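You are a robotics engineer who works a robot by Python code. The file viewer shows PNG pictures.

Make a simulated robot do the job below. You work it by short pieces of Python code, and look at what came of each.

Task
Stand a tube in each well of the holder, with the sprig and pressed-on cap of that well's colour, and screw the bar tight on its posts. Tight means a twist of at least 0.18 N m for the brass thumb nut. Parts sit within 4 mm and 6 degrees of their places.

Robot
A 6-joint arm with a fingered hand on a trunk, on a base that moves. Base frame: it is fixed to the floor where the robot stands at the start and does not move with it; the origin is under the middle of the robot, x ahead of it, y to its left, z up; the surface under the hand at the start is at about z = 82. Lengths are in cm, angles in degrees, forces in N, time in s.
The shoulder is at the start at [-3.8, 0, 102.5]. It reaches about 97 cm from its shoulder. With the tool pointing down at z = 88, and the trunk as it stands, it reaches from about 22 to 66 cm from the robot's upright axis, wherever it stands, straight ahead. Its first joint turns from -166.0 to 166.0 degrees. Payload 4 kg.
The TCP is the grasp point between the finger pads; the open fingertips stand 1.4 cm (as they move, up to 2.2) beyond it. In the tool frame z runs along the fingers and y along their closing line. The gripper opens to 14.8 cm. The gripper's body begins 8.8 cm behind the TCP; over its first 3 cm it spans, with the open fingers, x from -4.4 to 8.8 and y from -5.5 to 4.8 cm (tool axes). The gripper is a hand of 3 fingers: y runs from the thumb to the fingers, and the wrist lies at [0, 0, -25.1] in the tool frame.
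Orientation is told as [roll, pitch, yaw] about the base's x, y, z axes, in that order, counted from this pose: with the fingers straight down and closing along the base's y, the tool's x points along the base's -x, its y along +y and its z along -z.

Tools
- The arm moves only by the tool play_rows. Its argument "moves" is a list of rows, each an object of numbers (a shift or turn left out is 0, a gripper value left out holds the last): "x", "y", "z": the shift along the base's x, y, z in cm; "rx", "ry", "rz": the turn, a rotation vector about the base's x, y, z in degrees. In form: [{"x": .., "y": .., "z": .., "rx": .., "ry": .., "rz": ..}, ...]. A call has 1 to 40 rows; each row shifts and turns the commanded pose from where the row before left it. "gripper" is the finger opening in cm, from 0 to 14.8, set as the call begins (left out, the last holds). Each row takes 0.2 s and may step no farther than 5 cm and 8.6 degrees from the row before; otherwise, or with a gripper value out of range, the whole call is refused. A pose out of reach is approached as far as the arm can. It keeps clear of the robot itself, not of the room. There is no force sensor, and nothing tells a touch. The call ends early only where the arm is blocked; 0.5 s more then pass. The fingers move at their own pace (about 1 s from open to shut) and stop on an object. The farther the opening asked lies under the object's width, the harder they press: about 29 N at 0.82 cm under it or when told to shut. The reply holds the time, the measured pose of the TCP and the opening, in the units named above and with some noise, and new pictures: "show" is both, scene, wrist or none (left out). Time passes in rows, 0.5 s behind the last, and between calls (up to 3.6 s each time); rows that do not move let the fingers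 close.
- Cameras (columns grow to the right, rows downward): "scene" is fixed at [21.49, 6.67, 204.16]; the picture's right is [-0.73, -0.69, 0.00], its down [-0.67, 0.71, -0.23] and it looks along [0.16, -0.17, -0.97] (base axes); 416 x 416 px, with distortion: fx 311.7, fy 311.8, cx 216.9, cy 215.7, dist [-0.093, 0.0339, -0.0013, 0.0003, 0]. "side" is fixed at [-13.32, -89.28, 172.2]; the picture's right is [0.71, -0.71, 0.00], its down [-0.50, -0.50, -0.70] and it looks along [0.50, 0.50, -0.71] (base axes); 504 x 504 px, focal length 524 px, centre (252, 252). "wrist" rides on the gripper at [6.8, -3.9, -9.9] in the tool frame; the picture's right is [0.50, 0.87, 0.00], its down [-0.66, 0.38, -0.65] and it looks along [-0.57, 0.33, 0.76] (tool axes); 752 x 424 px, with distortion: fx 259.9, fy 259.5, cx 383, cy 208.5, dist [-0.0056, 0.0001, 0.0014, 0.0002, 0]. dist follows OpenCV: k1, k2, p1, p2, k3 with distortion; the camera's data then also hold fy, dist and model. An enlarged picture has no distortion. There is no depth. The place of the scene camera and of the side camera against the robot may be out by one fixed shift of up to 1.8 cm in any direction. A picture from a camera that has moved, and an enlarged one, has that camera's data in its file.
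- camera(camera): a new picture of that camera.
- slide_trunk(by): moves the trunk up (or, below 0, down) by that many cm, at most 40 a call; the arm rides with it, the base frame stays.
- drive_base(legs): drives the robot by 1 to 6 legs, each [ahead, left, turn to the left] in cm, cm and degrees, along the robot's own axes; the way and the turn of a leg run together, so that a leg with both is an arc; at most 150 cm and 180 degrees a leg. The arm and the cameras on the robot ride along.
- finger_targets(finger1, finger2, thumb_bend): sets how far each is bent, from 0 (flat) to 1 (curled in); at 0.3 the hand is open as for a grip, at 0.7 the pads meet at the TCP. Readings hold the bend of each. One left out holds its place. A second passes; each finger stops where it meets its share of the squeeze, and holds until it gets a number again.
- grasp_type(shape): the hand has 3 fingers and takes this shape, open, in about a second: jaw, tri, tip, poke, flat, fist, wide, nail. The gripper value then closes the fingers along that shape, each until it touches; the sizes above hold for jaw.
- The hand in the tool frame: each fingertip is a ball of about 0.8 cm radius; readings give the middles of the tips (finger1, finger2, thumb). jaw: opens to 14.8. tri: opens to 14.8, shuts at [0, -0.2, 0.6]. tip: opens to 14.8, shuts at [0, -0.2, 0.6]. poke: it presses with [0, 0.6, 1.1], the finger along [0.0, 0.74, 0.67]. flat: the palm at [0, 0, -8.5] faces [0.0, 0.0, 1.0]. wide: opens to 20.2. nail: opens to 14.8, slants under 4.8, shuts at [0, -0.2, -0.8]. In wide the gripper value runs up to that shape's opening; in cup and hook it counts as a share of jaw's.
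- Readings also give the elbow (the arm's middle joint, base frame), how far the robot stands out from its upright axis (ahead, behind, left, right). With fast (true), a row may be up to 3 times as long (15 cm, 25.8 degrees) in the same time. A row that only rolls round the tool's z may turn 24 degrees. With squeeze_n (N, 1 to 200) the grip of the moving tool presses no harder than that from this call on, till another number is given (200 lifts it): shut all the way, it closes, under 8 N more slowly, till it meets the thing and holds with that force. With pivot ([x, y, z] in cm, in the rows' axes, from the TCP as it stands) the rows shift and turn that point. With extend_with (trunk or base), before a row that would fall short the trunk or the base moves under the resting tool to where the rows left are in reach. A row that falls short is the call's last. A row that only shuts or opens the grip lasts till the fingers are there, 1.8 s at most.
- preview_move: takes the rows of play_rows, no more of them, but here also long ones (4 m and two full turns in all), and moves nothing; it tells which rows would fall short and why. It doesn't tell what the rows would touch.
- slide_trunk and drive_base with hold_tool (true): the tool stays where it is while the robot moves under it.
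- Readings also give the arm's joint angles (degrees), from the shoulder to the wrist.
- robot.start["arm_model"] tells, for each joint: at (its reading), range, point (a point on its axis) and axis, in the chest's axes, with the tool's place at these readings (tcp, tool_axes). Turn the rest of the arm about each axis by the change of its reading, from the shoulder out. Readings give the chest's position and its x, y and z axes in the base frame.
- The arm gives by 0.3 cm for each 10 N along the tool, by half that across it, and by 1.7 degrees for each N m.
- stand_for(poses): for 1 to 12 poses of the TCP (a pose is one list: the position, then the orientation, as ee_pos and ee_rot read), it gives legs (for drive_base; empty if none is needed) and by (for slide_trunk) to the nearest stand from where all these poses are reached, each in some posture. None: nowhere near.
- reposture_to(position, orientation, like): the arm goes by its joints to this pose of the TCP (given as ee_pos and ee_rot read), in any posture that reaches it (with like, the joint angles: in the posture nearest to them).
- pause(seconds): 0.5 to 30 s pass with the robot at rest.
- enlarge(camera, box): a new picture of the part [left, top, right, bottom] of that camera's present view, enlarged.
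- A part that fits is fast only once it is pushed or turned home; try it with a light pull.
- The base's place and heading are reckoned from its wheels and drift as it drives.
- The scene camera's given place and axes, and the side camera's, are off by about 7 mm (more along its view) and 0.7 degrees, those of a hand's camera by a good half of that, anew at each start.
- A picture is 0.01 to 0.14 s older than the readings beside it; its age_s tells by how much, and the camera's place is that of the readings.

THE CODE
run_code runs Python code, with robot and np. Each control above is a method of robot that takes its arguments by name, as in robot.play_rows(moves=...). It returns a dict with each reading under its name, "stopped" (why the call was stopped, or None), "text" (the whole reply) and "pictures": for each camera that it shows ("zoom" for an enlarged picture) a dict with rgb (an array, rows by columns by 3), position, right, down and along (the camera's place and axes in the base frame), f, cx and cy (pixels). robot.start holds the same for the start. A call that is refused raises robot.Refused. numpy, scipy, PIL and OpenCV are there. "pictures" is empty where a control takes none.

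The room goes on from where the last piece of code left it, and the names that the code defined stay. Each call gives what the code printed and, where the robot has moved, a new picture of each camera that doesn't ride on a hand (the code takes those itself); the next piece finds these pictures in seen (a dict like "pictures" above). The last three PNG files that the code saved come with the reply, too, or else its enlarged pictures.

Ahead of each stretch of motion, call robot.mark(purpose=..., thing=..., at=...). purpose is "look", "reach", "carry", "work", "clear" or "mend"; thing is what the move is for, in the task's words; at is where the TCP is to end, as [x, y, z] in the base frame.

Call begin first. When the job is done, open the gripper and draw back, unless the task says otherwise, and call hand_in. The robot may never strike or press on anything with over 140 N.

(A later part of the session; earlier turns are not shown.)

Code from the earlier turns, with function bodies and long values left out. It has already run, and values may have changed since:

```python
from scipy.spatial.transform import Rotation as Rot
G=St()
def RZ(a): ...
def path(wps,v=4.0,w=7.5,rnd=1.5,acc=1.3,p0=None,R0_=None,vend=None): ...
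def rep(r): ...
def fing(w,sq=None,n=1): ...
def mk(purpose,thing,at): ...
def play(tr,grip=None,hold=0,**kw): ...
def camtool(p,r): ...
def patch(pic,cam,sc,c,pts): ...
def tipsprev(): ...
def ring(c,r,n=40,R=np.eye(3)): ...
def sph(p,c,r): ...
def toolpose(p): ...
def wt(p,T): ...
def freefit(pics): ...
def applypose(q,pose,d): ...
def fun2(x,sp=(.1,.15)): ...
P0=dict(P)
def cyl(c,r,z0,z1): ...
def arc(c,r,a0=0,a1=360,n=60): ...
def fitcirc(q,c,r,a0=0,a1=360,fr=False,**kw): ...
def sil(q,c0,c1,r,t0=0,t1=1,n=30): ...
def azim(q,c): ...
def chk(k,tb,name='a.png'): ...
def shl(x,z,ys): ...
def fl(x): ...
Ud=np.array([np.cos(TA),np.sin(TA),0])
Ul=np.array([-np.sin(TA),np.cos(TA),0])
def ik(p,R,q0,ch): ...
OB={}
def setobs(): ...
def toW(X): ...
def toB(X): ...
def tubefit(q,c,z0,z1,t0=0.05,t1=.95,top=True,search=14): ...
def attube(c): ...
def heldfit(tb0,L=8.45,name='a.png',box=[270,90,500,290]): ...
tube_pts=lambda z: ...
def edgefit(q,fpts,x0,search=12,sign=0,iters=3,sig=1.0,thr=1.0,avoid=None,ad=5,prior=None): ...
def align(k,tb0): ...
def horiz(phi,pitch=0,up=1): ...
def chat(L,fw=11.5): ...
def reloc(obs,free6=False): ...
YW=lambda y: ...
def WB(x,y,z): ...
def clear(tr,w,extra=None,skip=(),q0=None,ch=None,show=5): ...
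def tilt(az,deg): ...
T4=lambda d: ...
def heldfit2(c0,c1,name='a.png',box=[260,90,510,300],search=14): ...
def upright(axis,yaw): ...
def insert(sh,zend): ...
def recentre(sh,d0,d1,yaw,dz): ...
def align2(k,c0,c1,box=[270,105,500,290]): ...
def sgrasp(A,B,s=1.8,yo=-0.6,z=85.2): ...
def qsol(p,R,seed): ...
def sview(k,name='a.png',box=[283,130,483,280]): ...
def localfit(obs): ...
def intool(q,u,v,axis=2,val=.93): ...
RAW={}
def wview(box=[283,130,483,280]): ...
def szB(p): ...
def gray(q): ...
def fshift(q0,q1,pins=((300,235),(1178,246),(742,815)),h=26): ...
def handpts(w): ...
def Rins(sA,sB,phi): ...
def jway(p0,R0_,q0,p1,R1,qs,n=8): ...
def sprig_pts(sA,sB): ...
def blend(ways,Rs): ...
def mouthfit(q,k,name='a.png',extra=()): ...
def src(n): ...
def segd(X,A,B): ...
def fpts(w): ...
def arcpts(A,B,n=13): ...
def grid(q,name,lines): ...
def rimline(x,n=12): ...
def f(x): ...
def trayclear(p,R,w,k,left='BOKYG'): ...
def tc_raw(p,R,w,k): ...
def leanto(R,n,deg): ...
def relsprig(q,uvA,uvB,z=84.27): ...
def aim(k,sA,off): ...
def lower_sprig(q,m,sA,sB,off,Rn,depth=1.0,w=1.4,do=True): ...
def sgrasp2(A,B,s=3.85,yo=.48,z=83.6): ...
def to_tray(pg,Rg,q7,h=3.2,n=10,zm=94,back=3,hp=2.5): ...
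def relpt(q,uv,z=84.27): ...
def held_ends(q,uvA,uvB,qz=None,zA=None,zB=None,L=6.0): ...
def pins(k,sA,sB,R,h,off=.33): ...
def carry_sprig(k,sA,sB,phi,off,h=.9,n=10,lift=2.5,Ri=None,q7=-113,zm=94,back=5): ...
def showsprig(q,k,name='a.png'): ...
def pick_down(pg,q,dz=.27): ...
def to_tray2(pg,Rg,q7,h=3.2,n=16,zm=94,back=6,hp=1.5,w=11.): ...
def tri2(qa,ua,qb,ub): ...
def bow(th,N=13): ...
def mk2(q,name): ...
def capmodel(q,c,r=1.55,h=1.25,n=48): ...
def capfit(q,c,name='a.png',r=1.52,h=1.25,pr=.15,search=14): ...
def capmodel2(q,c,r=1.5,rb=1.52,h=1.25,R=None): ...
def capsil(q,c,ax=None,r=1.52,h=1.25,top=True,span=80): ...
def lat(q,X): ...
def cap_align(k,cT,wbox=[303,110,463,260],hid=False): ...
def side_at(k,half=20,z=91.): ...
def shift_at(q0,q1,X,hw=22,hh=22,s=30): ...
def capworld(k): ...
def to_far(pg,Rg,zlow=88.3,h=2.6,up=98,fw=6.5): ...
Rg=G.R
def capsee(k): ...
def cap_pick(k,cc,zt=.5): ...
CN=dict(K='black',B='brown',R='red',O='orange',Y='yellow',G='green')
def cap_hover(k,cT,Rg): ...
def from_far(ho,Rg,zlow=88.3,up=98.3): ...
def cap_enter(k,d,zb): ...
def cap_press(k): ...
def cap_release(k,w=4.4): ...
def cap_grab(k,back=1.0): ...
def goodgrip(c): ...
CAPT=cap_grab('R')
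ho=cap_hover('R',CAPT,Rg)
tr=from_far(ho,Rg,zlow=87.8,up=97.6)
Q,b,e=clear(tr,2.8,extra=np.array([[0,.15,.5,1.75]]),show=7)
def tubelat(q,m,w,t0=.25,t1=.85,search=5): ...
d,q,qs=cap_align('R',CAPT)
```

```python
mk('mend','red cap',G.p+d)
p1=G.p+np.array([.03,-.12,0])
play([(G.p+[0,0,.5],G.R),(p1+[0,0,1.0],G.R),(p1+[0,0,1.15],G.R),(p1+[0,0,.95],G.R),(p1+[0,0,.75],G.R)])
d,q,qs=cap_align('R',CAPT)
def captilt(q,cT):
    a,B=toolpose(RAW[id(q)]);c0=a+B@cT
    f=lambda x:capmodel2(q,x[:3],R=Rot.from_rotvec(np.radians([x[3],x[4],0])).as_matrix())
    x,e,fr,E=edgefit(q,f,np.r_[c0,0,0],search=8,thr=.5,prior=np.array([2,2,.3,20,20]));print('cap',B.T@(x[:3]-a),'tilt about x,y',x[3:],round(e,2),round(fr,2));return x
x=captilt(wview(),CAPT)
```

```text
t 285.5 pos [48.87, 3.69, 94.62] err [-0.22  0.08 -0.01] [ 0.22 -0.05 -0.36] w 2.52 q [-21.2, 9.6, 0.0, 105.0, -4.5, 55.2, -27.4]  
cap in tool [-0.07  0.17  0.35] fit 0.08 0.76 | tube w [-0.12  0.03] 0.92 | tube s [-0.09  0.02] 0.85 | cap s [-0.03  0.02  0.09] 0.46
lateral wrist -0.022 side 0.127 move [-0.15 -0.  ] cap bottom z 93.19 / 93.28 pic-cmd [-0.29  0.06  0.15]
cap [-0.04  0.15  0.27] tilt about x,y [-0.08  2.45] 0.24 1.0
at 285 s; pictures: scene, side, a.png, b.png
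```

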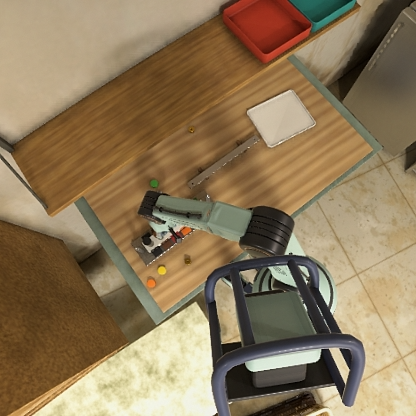

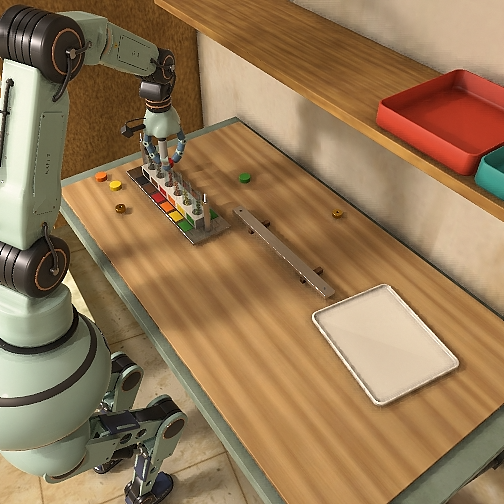

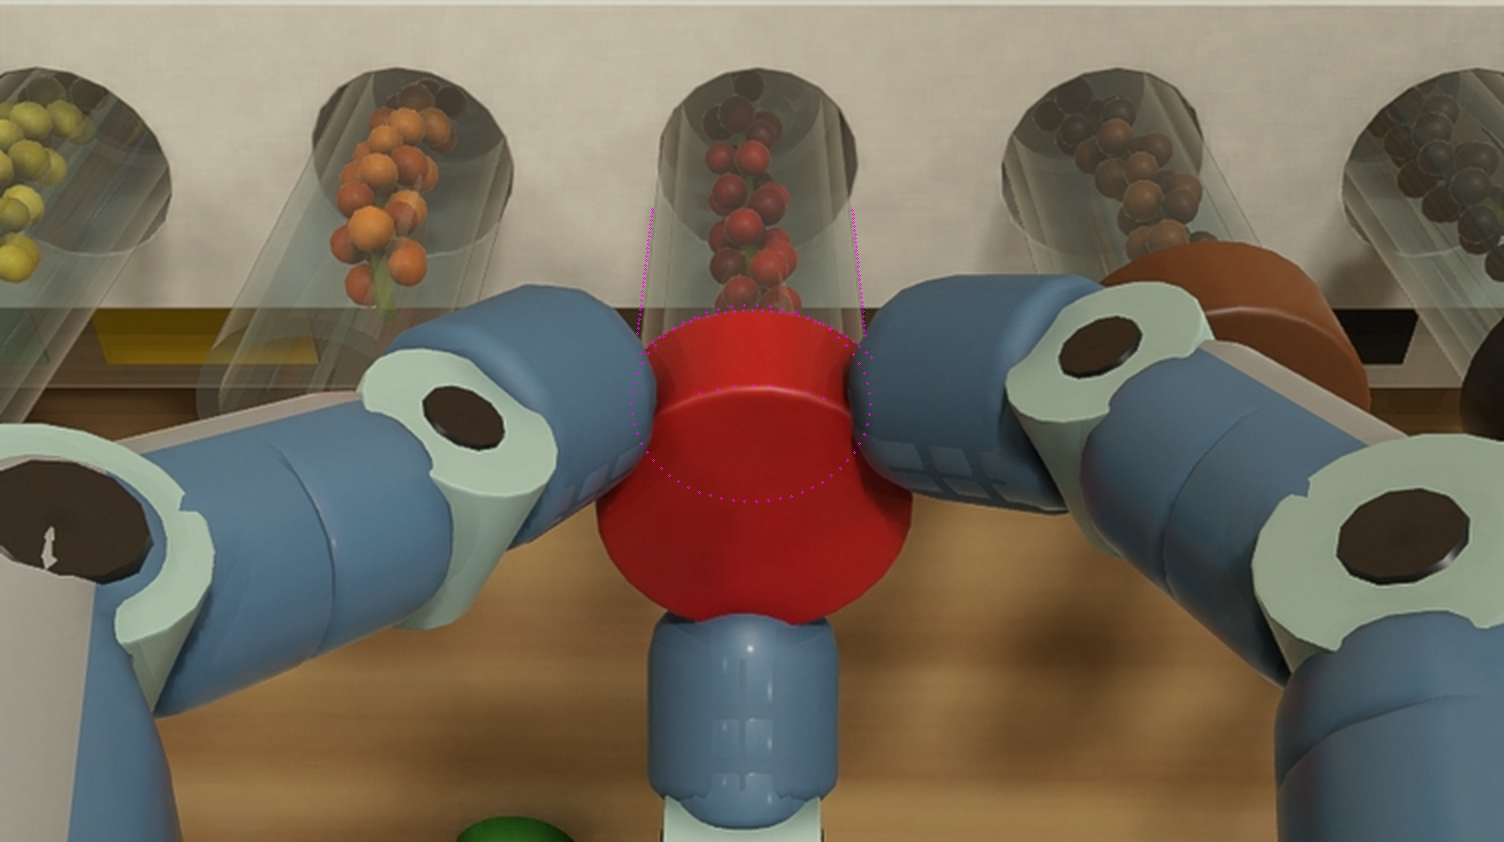

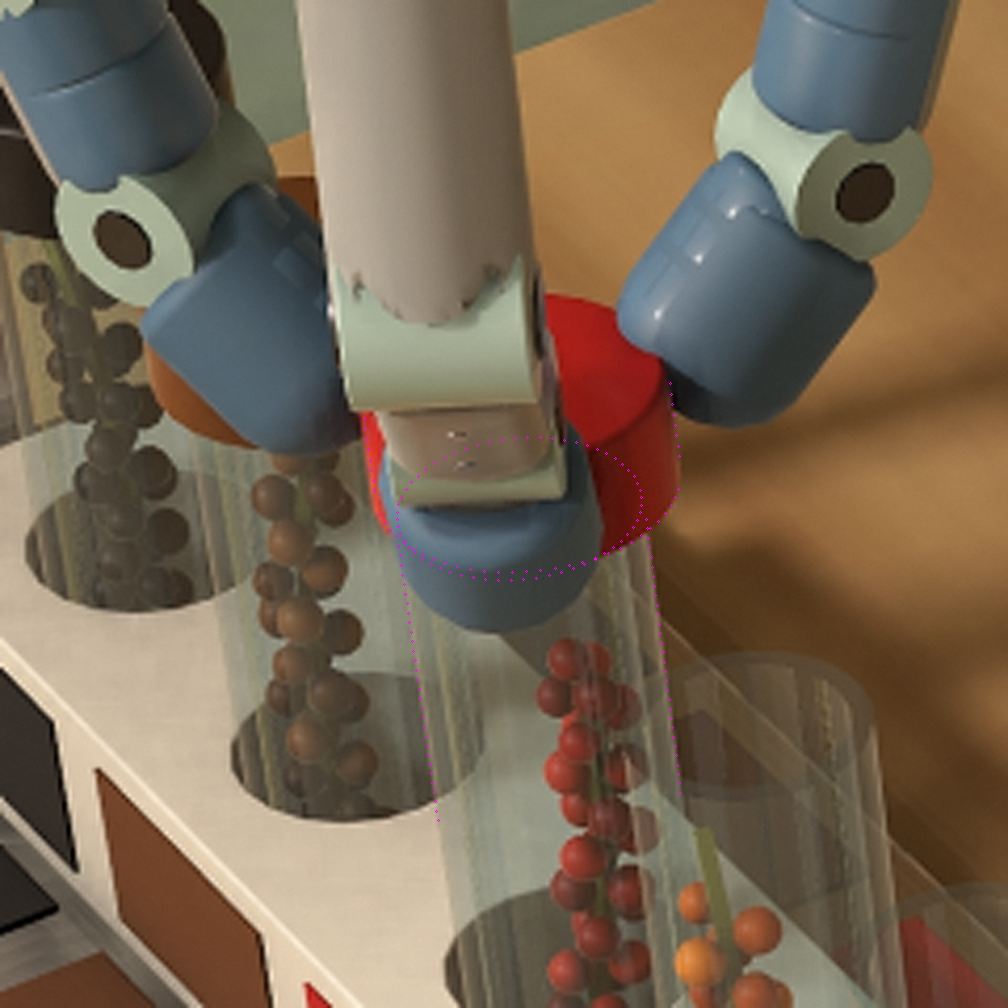

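```python
play([(G.p+[-.06,0,-.08],G.R)])
d,q,qs=cap_align('R',CAPT)
```

```text
t 286.0 pos [48.77, 3.61, 94.73] err [-0.26  0.    0.18] [ 0.22 -0.05 -0.36] w 2.49 q [-21.1, 9.6, 0.0, 105.3, -4.5, 54.9, -27.5]  
cap in tool [-0.07  0.16  0.34] fit 0.13 0.76 | tube w [0.02 0.02] 0.83 | tube s [-0.09  0.02] 0.83 | cap s [ 0.12 -0.08  0.13] 0.48
lateral wrist 0.080 side 0.091 move [-0.05  0.09] cap bottom z 92.95 / 93.08 pic-cmd [-0.45  0.12 -0.01]
at 286 s; pictures: scene, side, a.png, b.png
```

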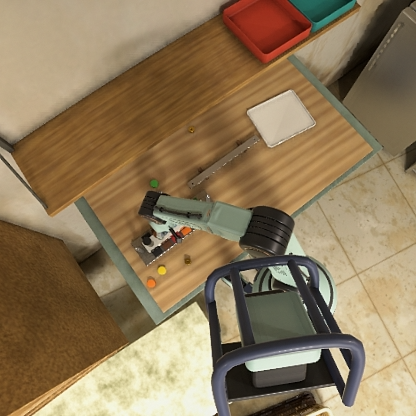

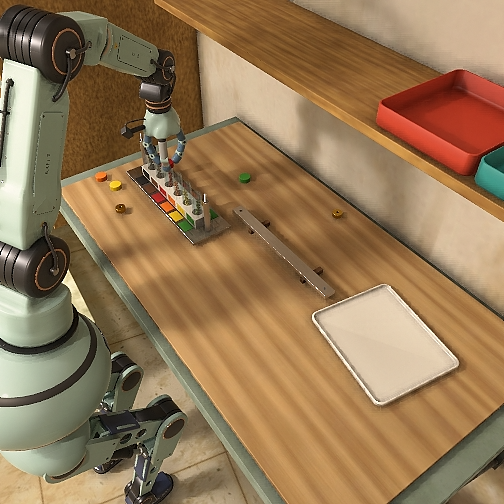

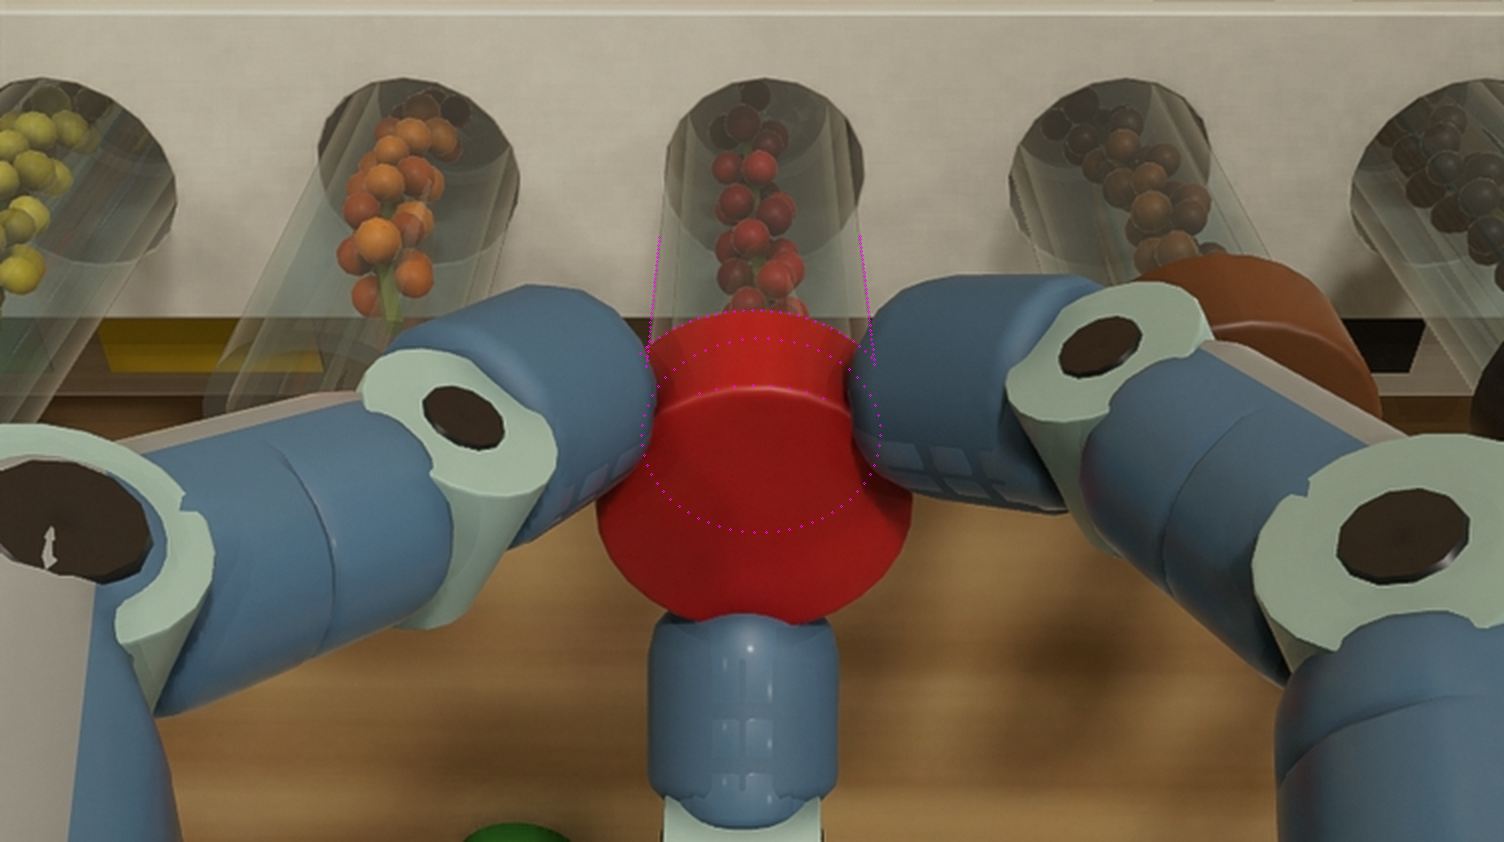

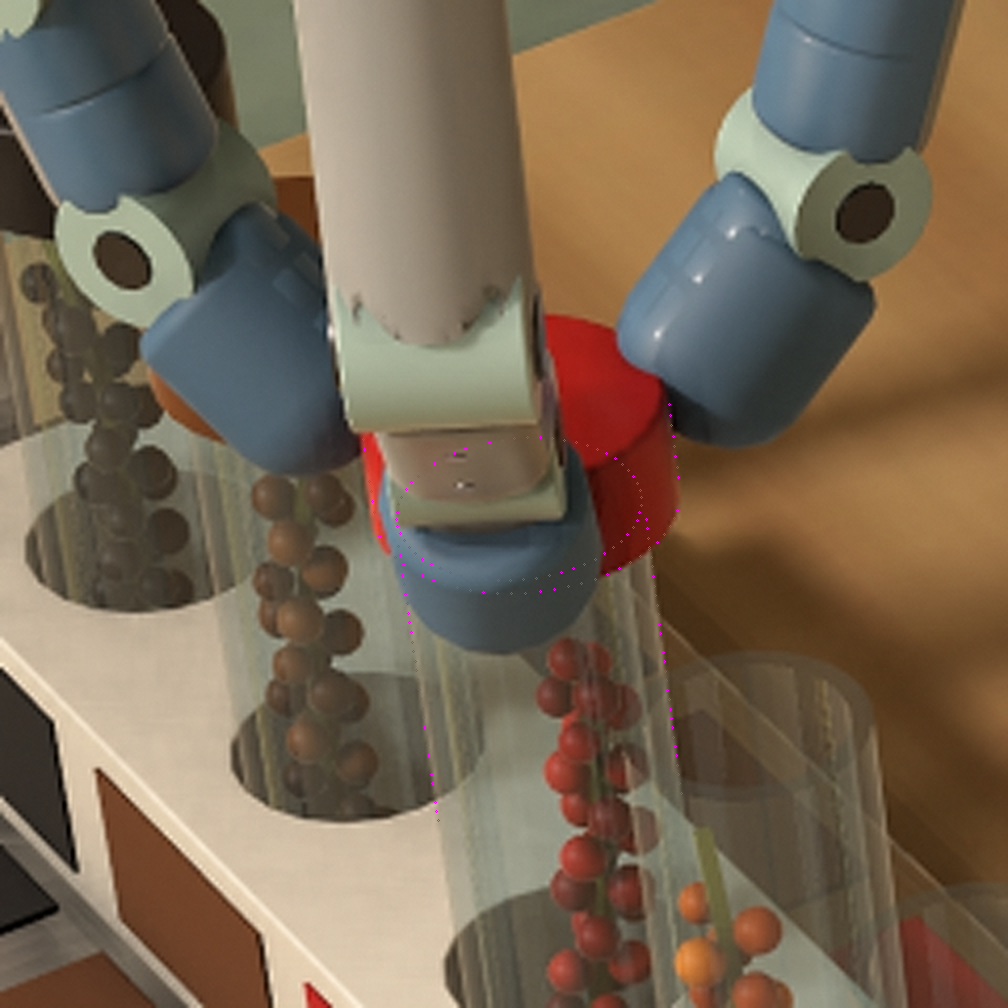

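```python
mk('work','red cap',G.p-[0,0,1])
e0=G.r['ee_pos'][2]-G.p[2];p1=G.p+[-.02,.035,0]
play([(p1-[0,0,z_],G.R) for z_ in(.12,.3,.5)]);print('give',G.r['ee_pos'][2]-G.p[2]-e0)
d,q,qs=cap_align('R',CAPT)
```

```text
t 286.9 pos [48.77, 3.59, 94.22] err [-0.24 -0.05  0.17] [ 0.3  -0.11 -0.36] w 2.49 q [-21.1, 9.9, 0.0, 105.8, -4.5, 54.1, -27.3]  
give -0.010000000000005116
cap in tool [-0.07  0.18  0.35] fit 0.1 0.79 | tube w [0. 0.] 0.65 | tube s [-0.09  0.02] 0.72 | cap s [ 0.03 -0.02  0.06] 0.54
lateral wrist 0.032 side -0.020 move [0.04 0.03] cap bottom z 92.53 / 92.58 pic-cmd [-0.41  0.1   0.07]
at 287 s; pictures: scene, side, a.png, b.png
```

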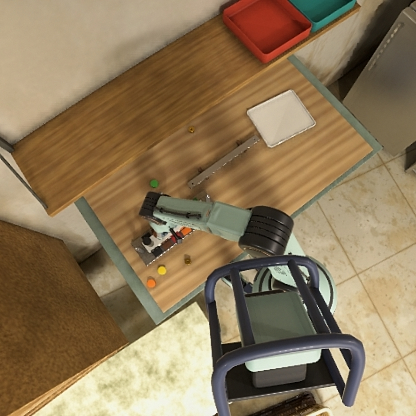

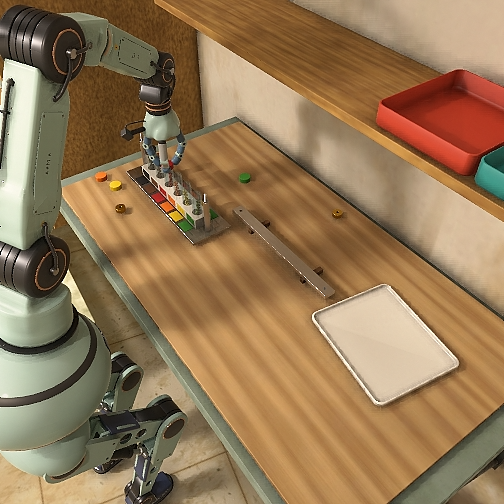

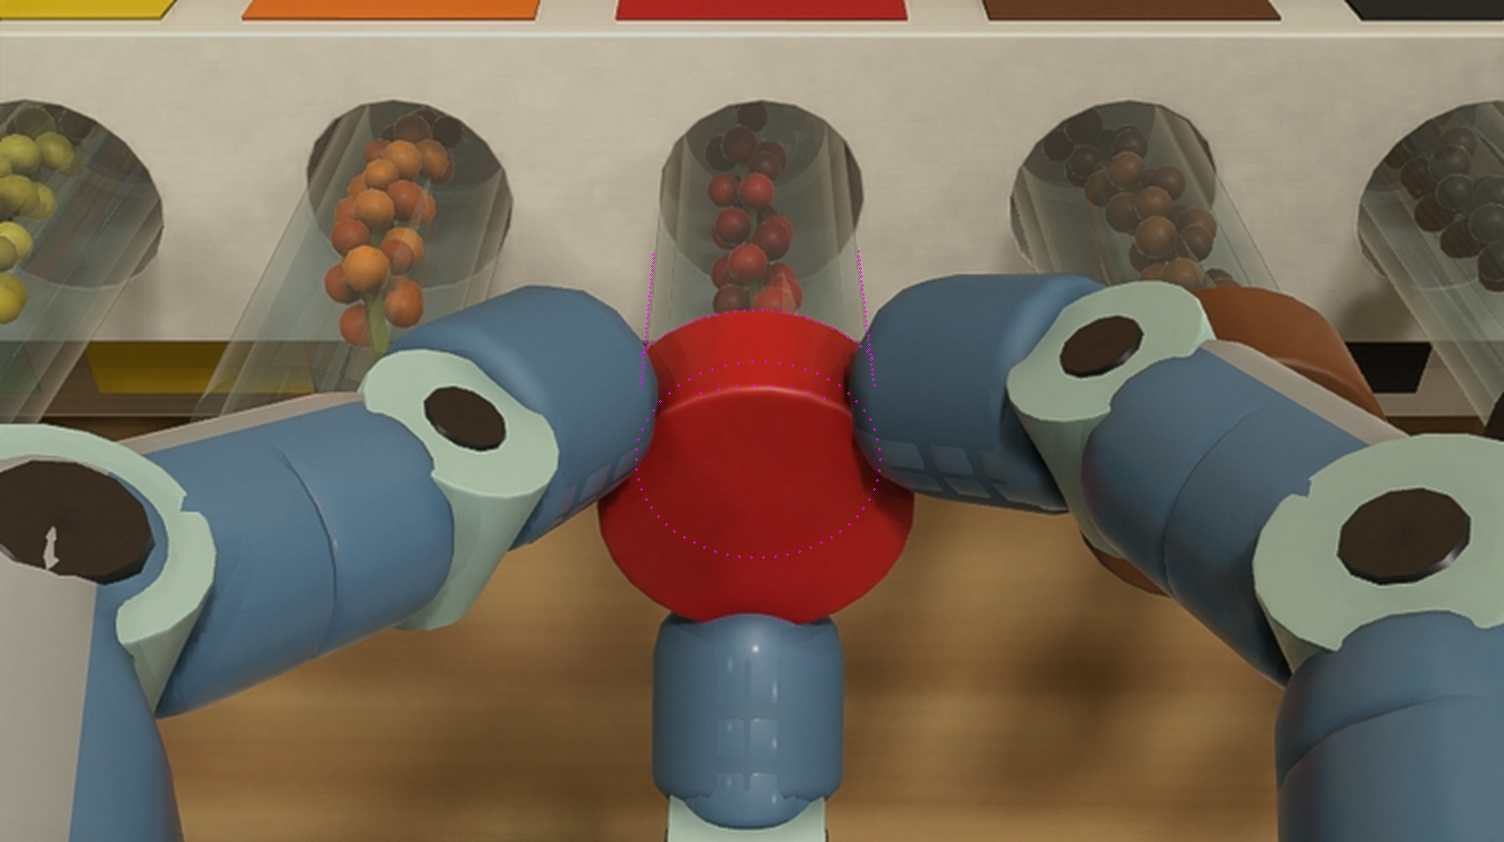

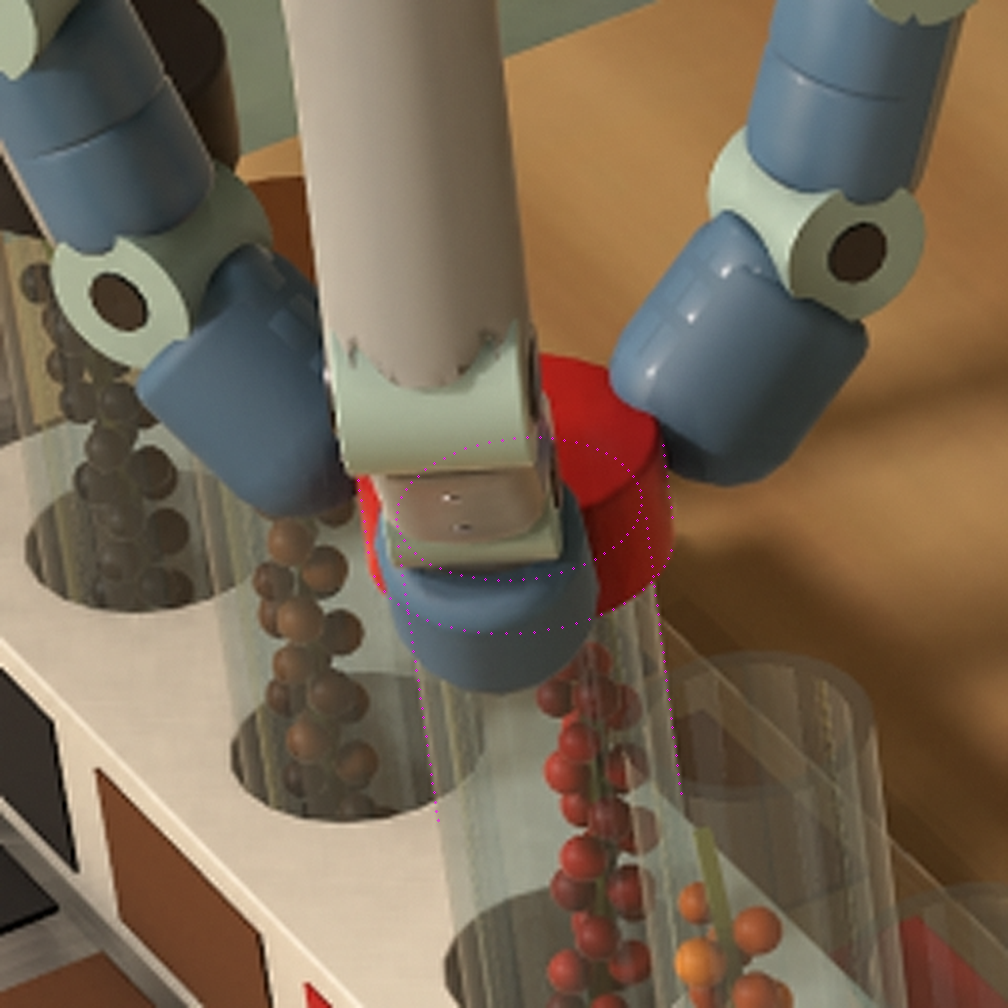

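```python
a_,b_=cap_press('R')
x=captilt(wview(),CAPT)
```

```text
t 288.1 pos [48.71, 3.64, 93.47] err [-0.3  -0.    0.72] [ 0.19 -0.41 -0.36] w 2.55 q [-21.1, 10.4, 0.0, 106.4, -4.6, 52.8, -27.2]  
press give 0.55 tcp z 93.47
t 289.1 pos [48.68, 3.71, 94.03] err [-0.33  0.07  0.08] [ 0.31 -0.25 -0.46] w 2.55 q [-21.1, 10.0, 0.0, 106.0, -4.5, 53.8, -27.3]  
sprig rose (np.float64(0.28), 0.99) cap rose (np.float64(0.43), 0.94)
cap [-0.05  0.15  0.25] tilt about x,y [0.53 2.03] 0.24 1.02
at 289 s; pictures: scene, side, c.png
```

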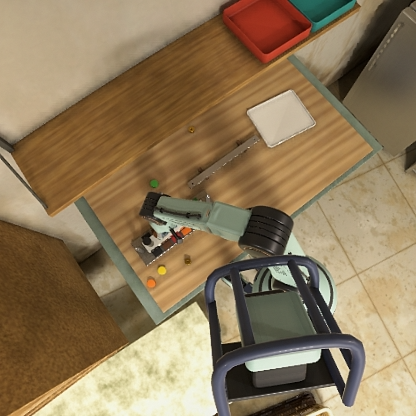

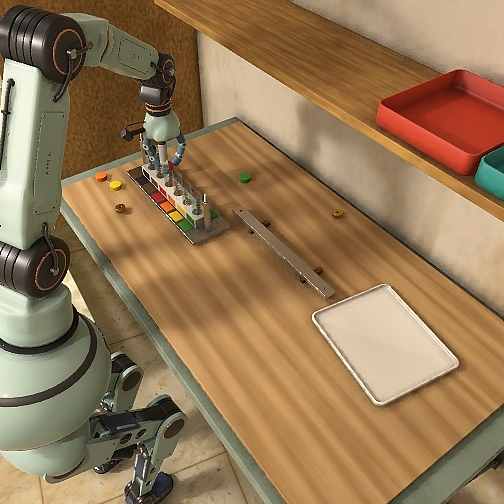

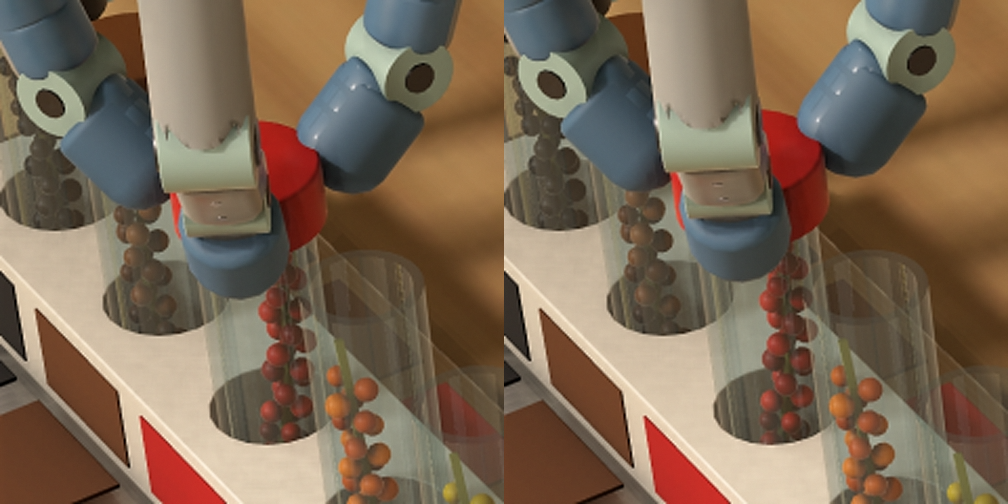

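```python
print('red offset',(G.p+Rg@np.array([-.06,.17,.35])-toB(P0['wR']))[:2])
play([(G.p-[0,0,.19*i],G.R) for i in range(1,3)])
mk('clear','red cap',G.p+[0,0,3]);fing(3.9);OB['tR']=(*OB['tR'][:2],1.53,93.3)
def to_near(pg,h=2.3,up=96.8):
    p0=np.r_[G.p[:2],up];p1=p0-6*Ud+(pg-p0)@Ul*Ul*.25
    return path([(G.p+[0,0,1.5],None,1.5),(p0,None,2.5),(p1,None),(pg+[0,0,h+3.5]+(p1-pg)*[.15,.15,0],None),(pg+[0,0,h],None,2)],rnd=1.,v=3.8)
pg=np.r_[toB(P0['cO'])[:2]+[.4,-.05],85.15]
tr=to_near(pg);Q,b,e=clear(tr,3.9,show=8);clear([(pg,Rg)],3.9,q0=Q[-1])
assert b['studL'][0]>1 and b['tK'][0]>1
mk('reach','orange cap',pg);play(tr)
cc=capsee('O')
```

```text
red offset [ 0.42 -0.14]
t 289.8 pos [48.69, 3.73, 93.63] err [-0.32  0.09  0.06] [ 0.23 -0.19 -0.46] w 2.55 q [-21.1, 10.2, 0.0, 106.2, -4.6, 53.5, -27.3]  
t 290.8 pos [48.69, 3.73, 93.64] err [-0.32  0.09  0.07] [ 0.31 -0.25 -0.46] w 3.87 q [-21.1, 10.2, 0.0, 106.2, -4.6, 53.5, -27.3]  
11 rows; ikerr 0.00 far 51.3 qmin [-47.   6. 102. -11.  48. -28.] qmax [-21.  23. 107.  -5.  58.   2.] dq 5.4 [('tB', (0.28, 0)), ('tR', (0.32, 0)), ('tO', (0.41, 0)), ('cO', (1.61, 10)), ('tK', (1.84, 5)), ('studL', (2.09, 6)), ('table', (2.65, 10)), ('cY', (2.72, 10))]
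1 rows; ikerr 0.00 far 50.9 qmin [-47.  25. 103. -11.  45.   3.] qmax [-47.  25. 103. -11.  45.   3.] dq 0 [('cO', (0.22, 0)), ('table', (0.35, 0)), ('cY', (1.72, 0)), ('base', (2.39, 0)), ('postL', (5.19, 0))]
t 293.4 pos [40.14, 23.74, 87.52] err [-0.12  0.3   0.07] [ 0.3  -0.11 -0.36] w 3.85 q [-47.3, 22.5, 0.0, 102.2, -10.5, 48.2, 3.0]  
cap [39.87 23.55 84.64] 0.24 0.88
pic-cmd [-0.29  0.22  0.15] cap cmd [40.17 23.32 84.49] in tool [-0.01 -0.15  2.96]
at 293 s; pictures: scene, side, a.png
```

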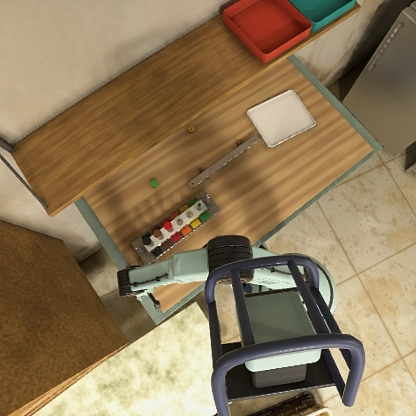

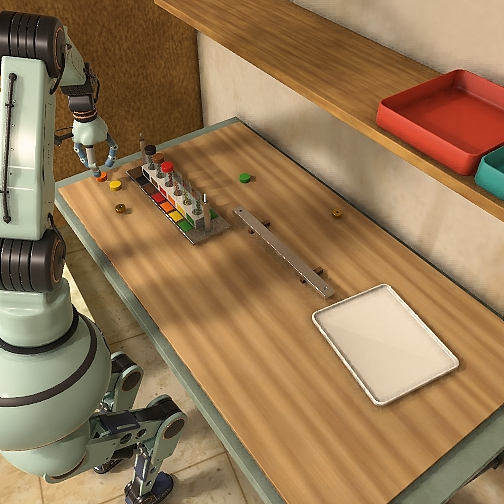

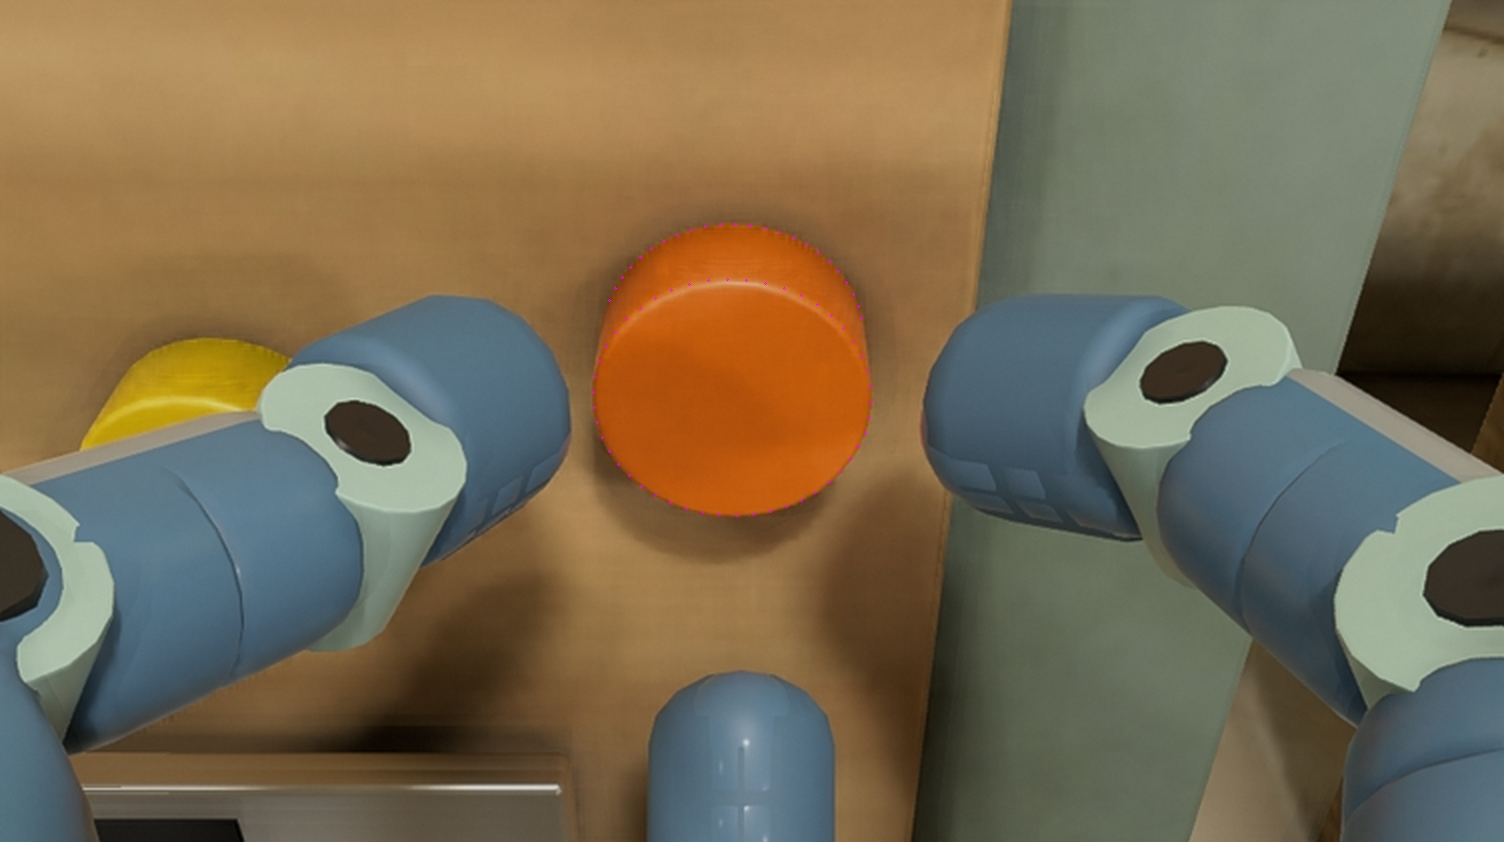

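```python
def from_near(ho,up=98.):
    dl=(G.p-ho)@Ul*Ul;dd=(G.p-ho)@Ud*Ud
    p0=ho+.75*dl+1.0*dd;p0[2]=94.5;p1=ho+.2*dl+.55*dd;p1[2]=up
    return path([(p0,None),(p1,None),(np.r_[ho[:2],up],None,2.5),(ho,None,1)],rnd=1.,v=3.8)
def goodgrip(c): return G.fr>.6 and 2.3<G.r['gripper_width']<2.7 and (abs(c[2]-1.05)<.12 or c[2]<.4)
t=cap_pick('O',cc,zt=.62)
assert np.hypot(*t[:2])<.3 and .3<t[2]<.8
CAPT=cap_grab('O',back=.3);OB.pop('cO')
assert goodgrip(CAPT)
COFF=np.array([.52,.2,0])
ho=cap_hover('O',CAPT,Rg);tr=from_near(ho,up=ho[2]+2);Q,b,e=clear(tr,2.6,extra=np.array([[*(CAPT+[0,0,.2]),1.75]]),show=7)
assert min(b[k][0] for k in('tK','tB','tR','studL'))>.8
mk('carry','orange cap',ho-[0,0,1.9]);play(tr)
d,q,qs=cap_align('O',CAPT)
```

```text
t 294.5 pos [39.91, 23.46, 85.08] err [-0.26  0.14 -0.03] [ 0.22 -0.05 -0.36] w 3.85 q [-46.7, 24.4, 0.0, 103.7, -11.0, 44.8, 3.3]  
cap [39.82 23.68 84.56] 0.25 0.97
before closing, in tool [0.1  0.08 0.59]
t 296.0 pos [39.88, 23.5, 85.58] err [-0.29  0.18  0.47] [ 0.3  -0.11 -0.36] w 2.47 q [-46.8, 24.1, 0.0, 103.5, -11.0, 45.2, 3.3]  
[[1.33, 0.83, 0.33], [-1.35, 0.79, 0.37], [0.04, -1.58, 0.33]]
t 297.1 pos [39.63, 23.49, 87.9] err [-0.24  0.12  0.09] [ 0.3  -0.11 -0.36] w 2.37 q [-47.5, 21.8, 0.0, 102.9, -10.5, 48.2, 3.2]  
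held [ 0.06 -0.18  1.02] 0.18 0.8
13 rows; ikerr 0.00 far 50.7 qmin [-47.   1. 103. -10.  49. -33.] qmax [-16.  21. 112.  -4.  59.   2.] dq 5.4 [('tO', (0.12, 12)), ('tR', (1.41, 12)), ('tY', (2.18, 12)), ('table', (2.26, 0)), ('cY', (3.05, 0)), ('tB', (3.76, 5)), ('tK', (4.25, 4))]
t 300.1 pos [48.38, -0.34, 96.12] err [-0.36 -0.    0.03] [ 0.28  0.03 -0.36] w 2.37 q [-16.3, 6.3, 0.0, 107.2, -3.3, 56.0, -32.9]  
cap in tool [ 0.06 -0.18  1.01] fit 0.21 0.87 | tube w [0.08 0.  ] 0.95 | tube s [-0.07  0.01] 0.98 | cap s [ 0.02 -0.02 -0.05] 0.89
lateral wrist -0.239 side -0.084 move [-0.06 -0.23] cap bottom z 93.73 / 93.68 pic-cmd [-0.37  0.09 -0.1 ]
at 300 s; pictures: scene, side, c.png, a.png, b.png
```

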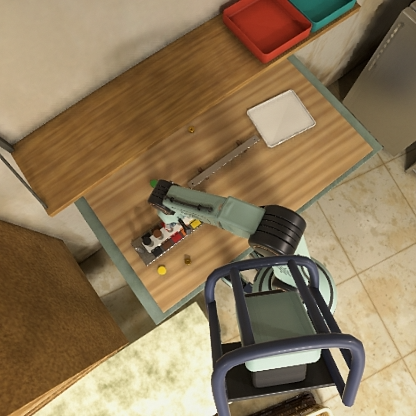

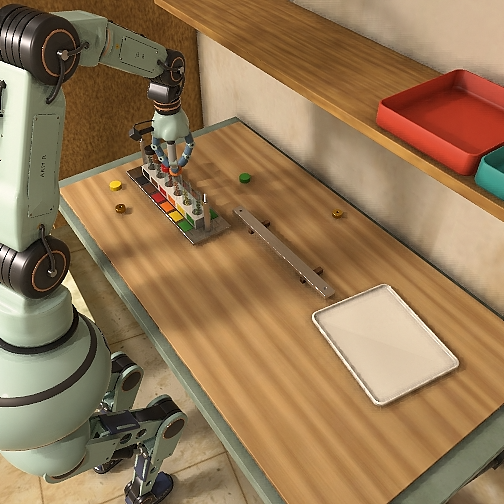

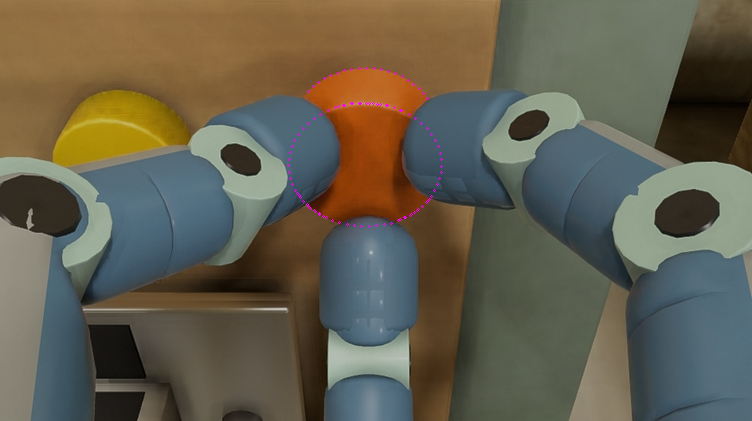

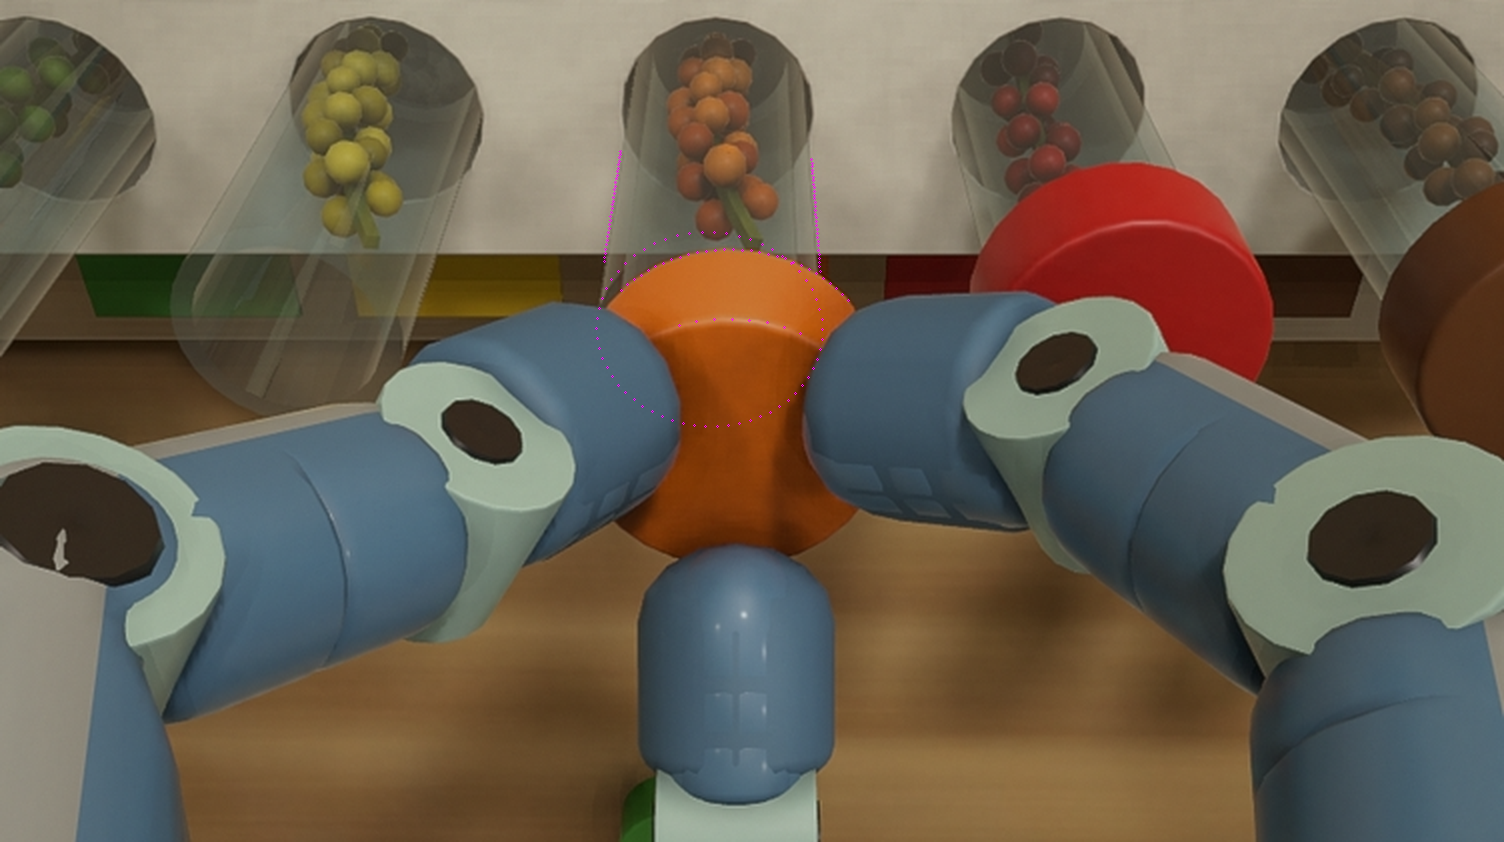

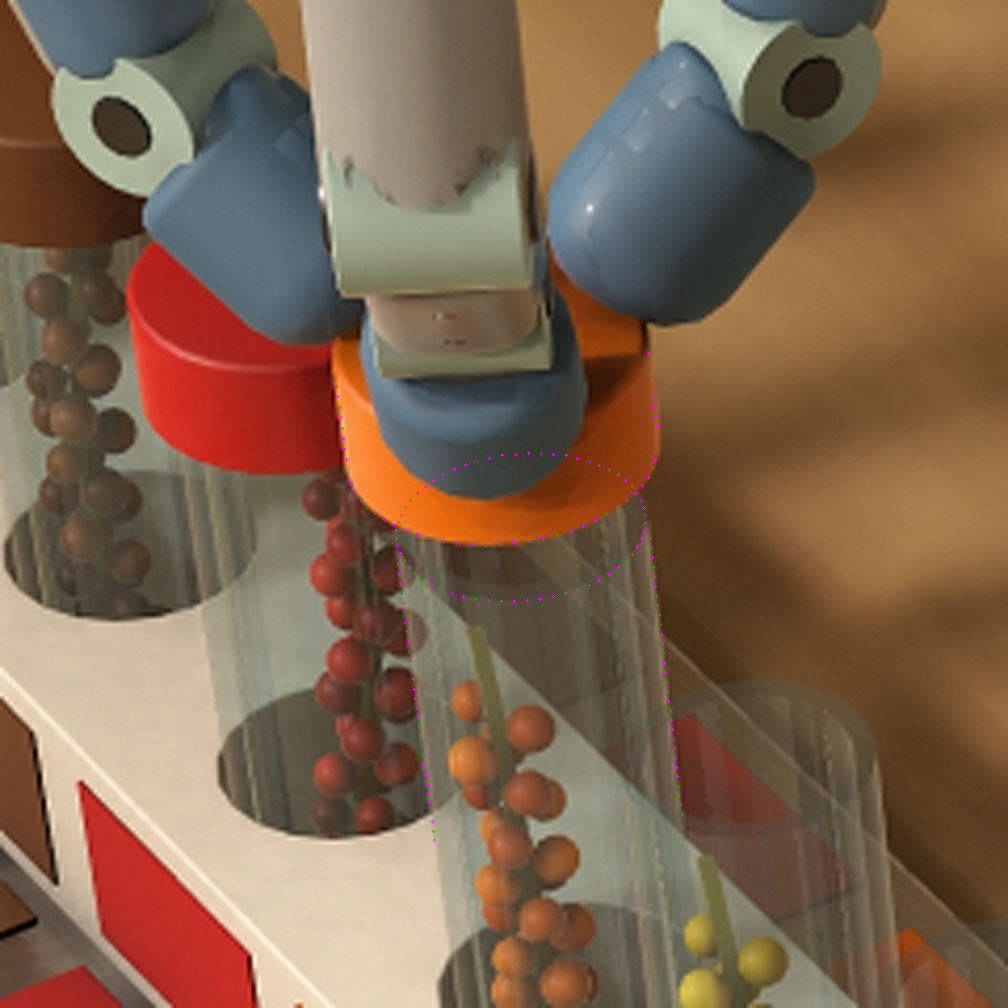

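```python
def cap_finish(k,d,zb):
    p1=G.p+d;D=zb-93.15
    play([(G.p+.7*d-[0,0,.35*D],G.R),(p1-[0,0,.7*D],G.R),(p1-[0,0,D],G.R)])
    d,q,qs=cap_align(k,CAPT)
    if np.linalg.norm(d)>.11: return False,d
    mk('work',CN[k]+' cap',G.p-[0,0,1.1])
    e0=G.r['ee_pos'][2]-G.p[2];p1=G.p+.4*d
    play([(p1-[0,0,z_],G.R) for z_ in(.17,.38,.6)]);g_=G.r['ee_pos'][2]-G.p[2]-e0;print('give',round(g_,2))
    if g_>.2: return False,d
    a_,b_=cap_press(k);return a_>.2,d
ok,d=cap_finish('O',d,93.7);print(ok)
```

```text
t 301.1 pos [48.22, -0.34, 95.66] err [-0.46  0.23  0.12] [ 0.22 -0.05 -0.36] w 2.37 q [-16.1, 6.4, 0.0, 107.8, -3.4, 55.3, -33.0]  
cap in tool [ 0.06 -0.18  1.  ] fit 0.22 0.87 | tube w [ 0.04 -0.01] 0.98 | tube s [-0.07  0.02] 0.98 | cap s [ 0.07 -0.05 -0.07] 0.72
lateral wrist -0.126 side -0.109 move [ 0.04 -0.14] cap bottom z 93.48 / 93.41 pic-cmd [-0.49  0.21  0.2 ]
False
at 301 s; pictures: scene, side, a.png, b.png
```

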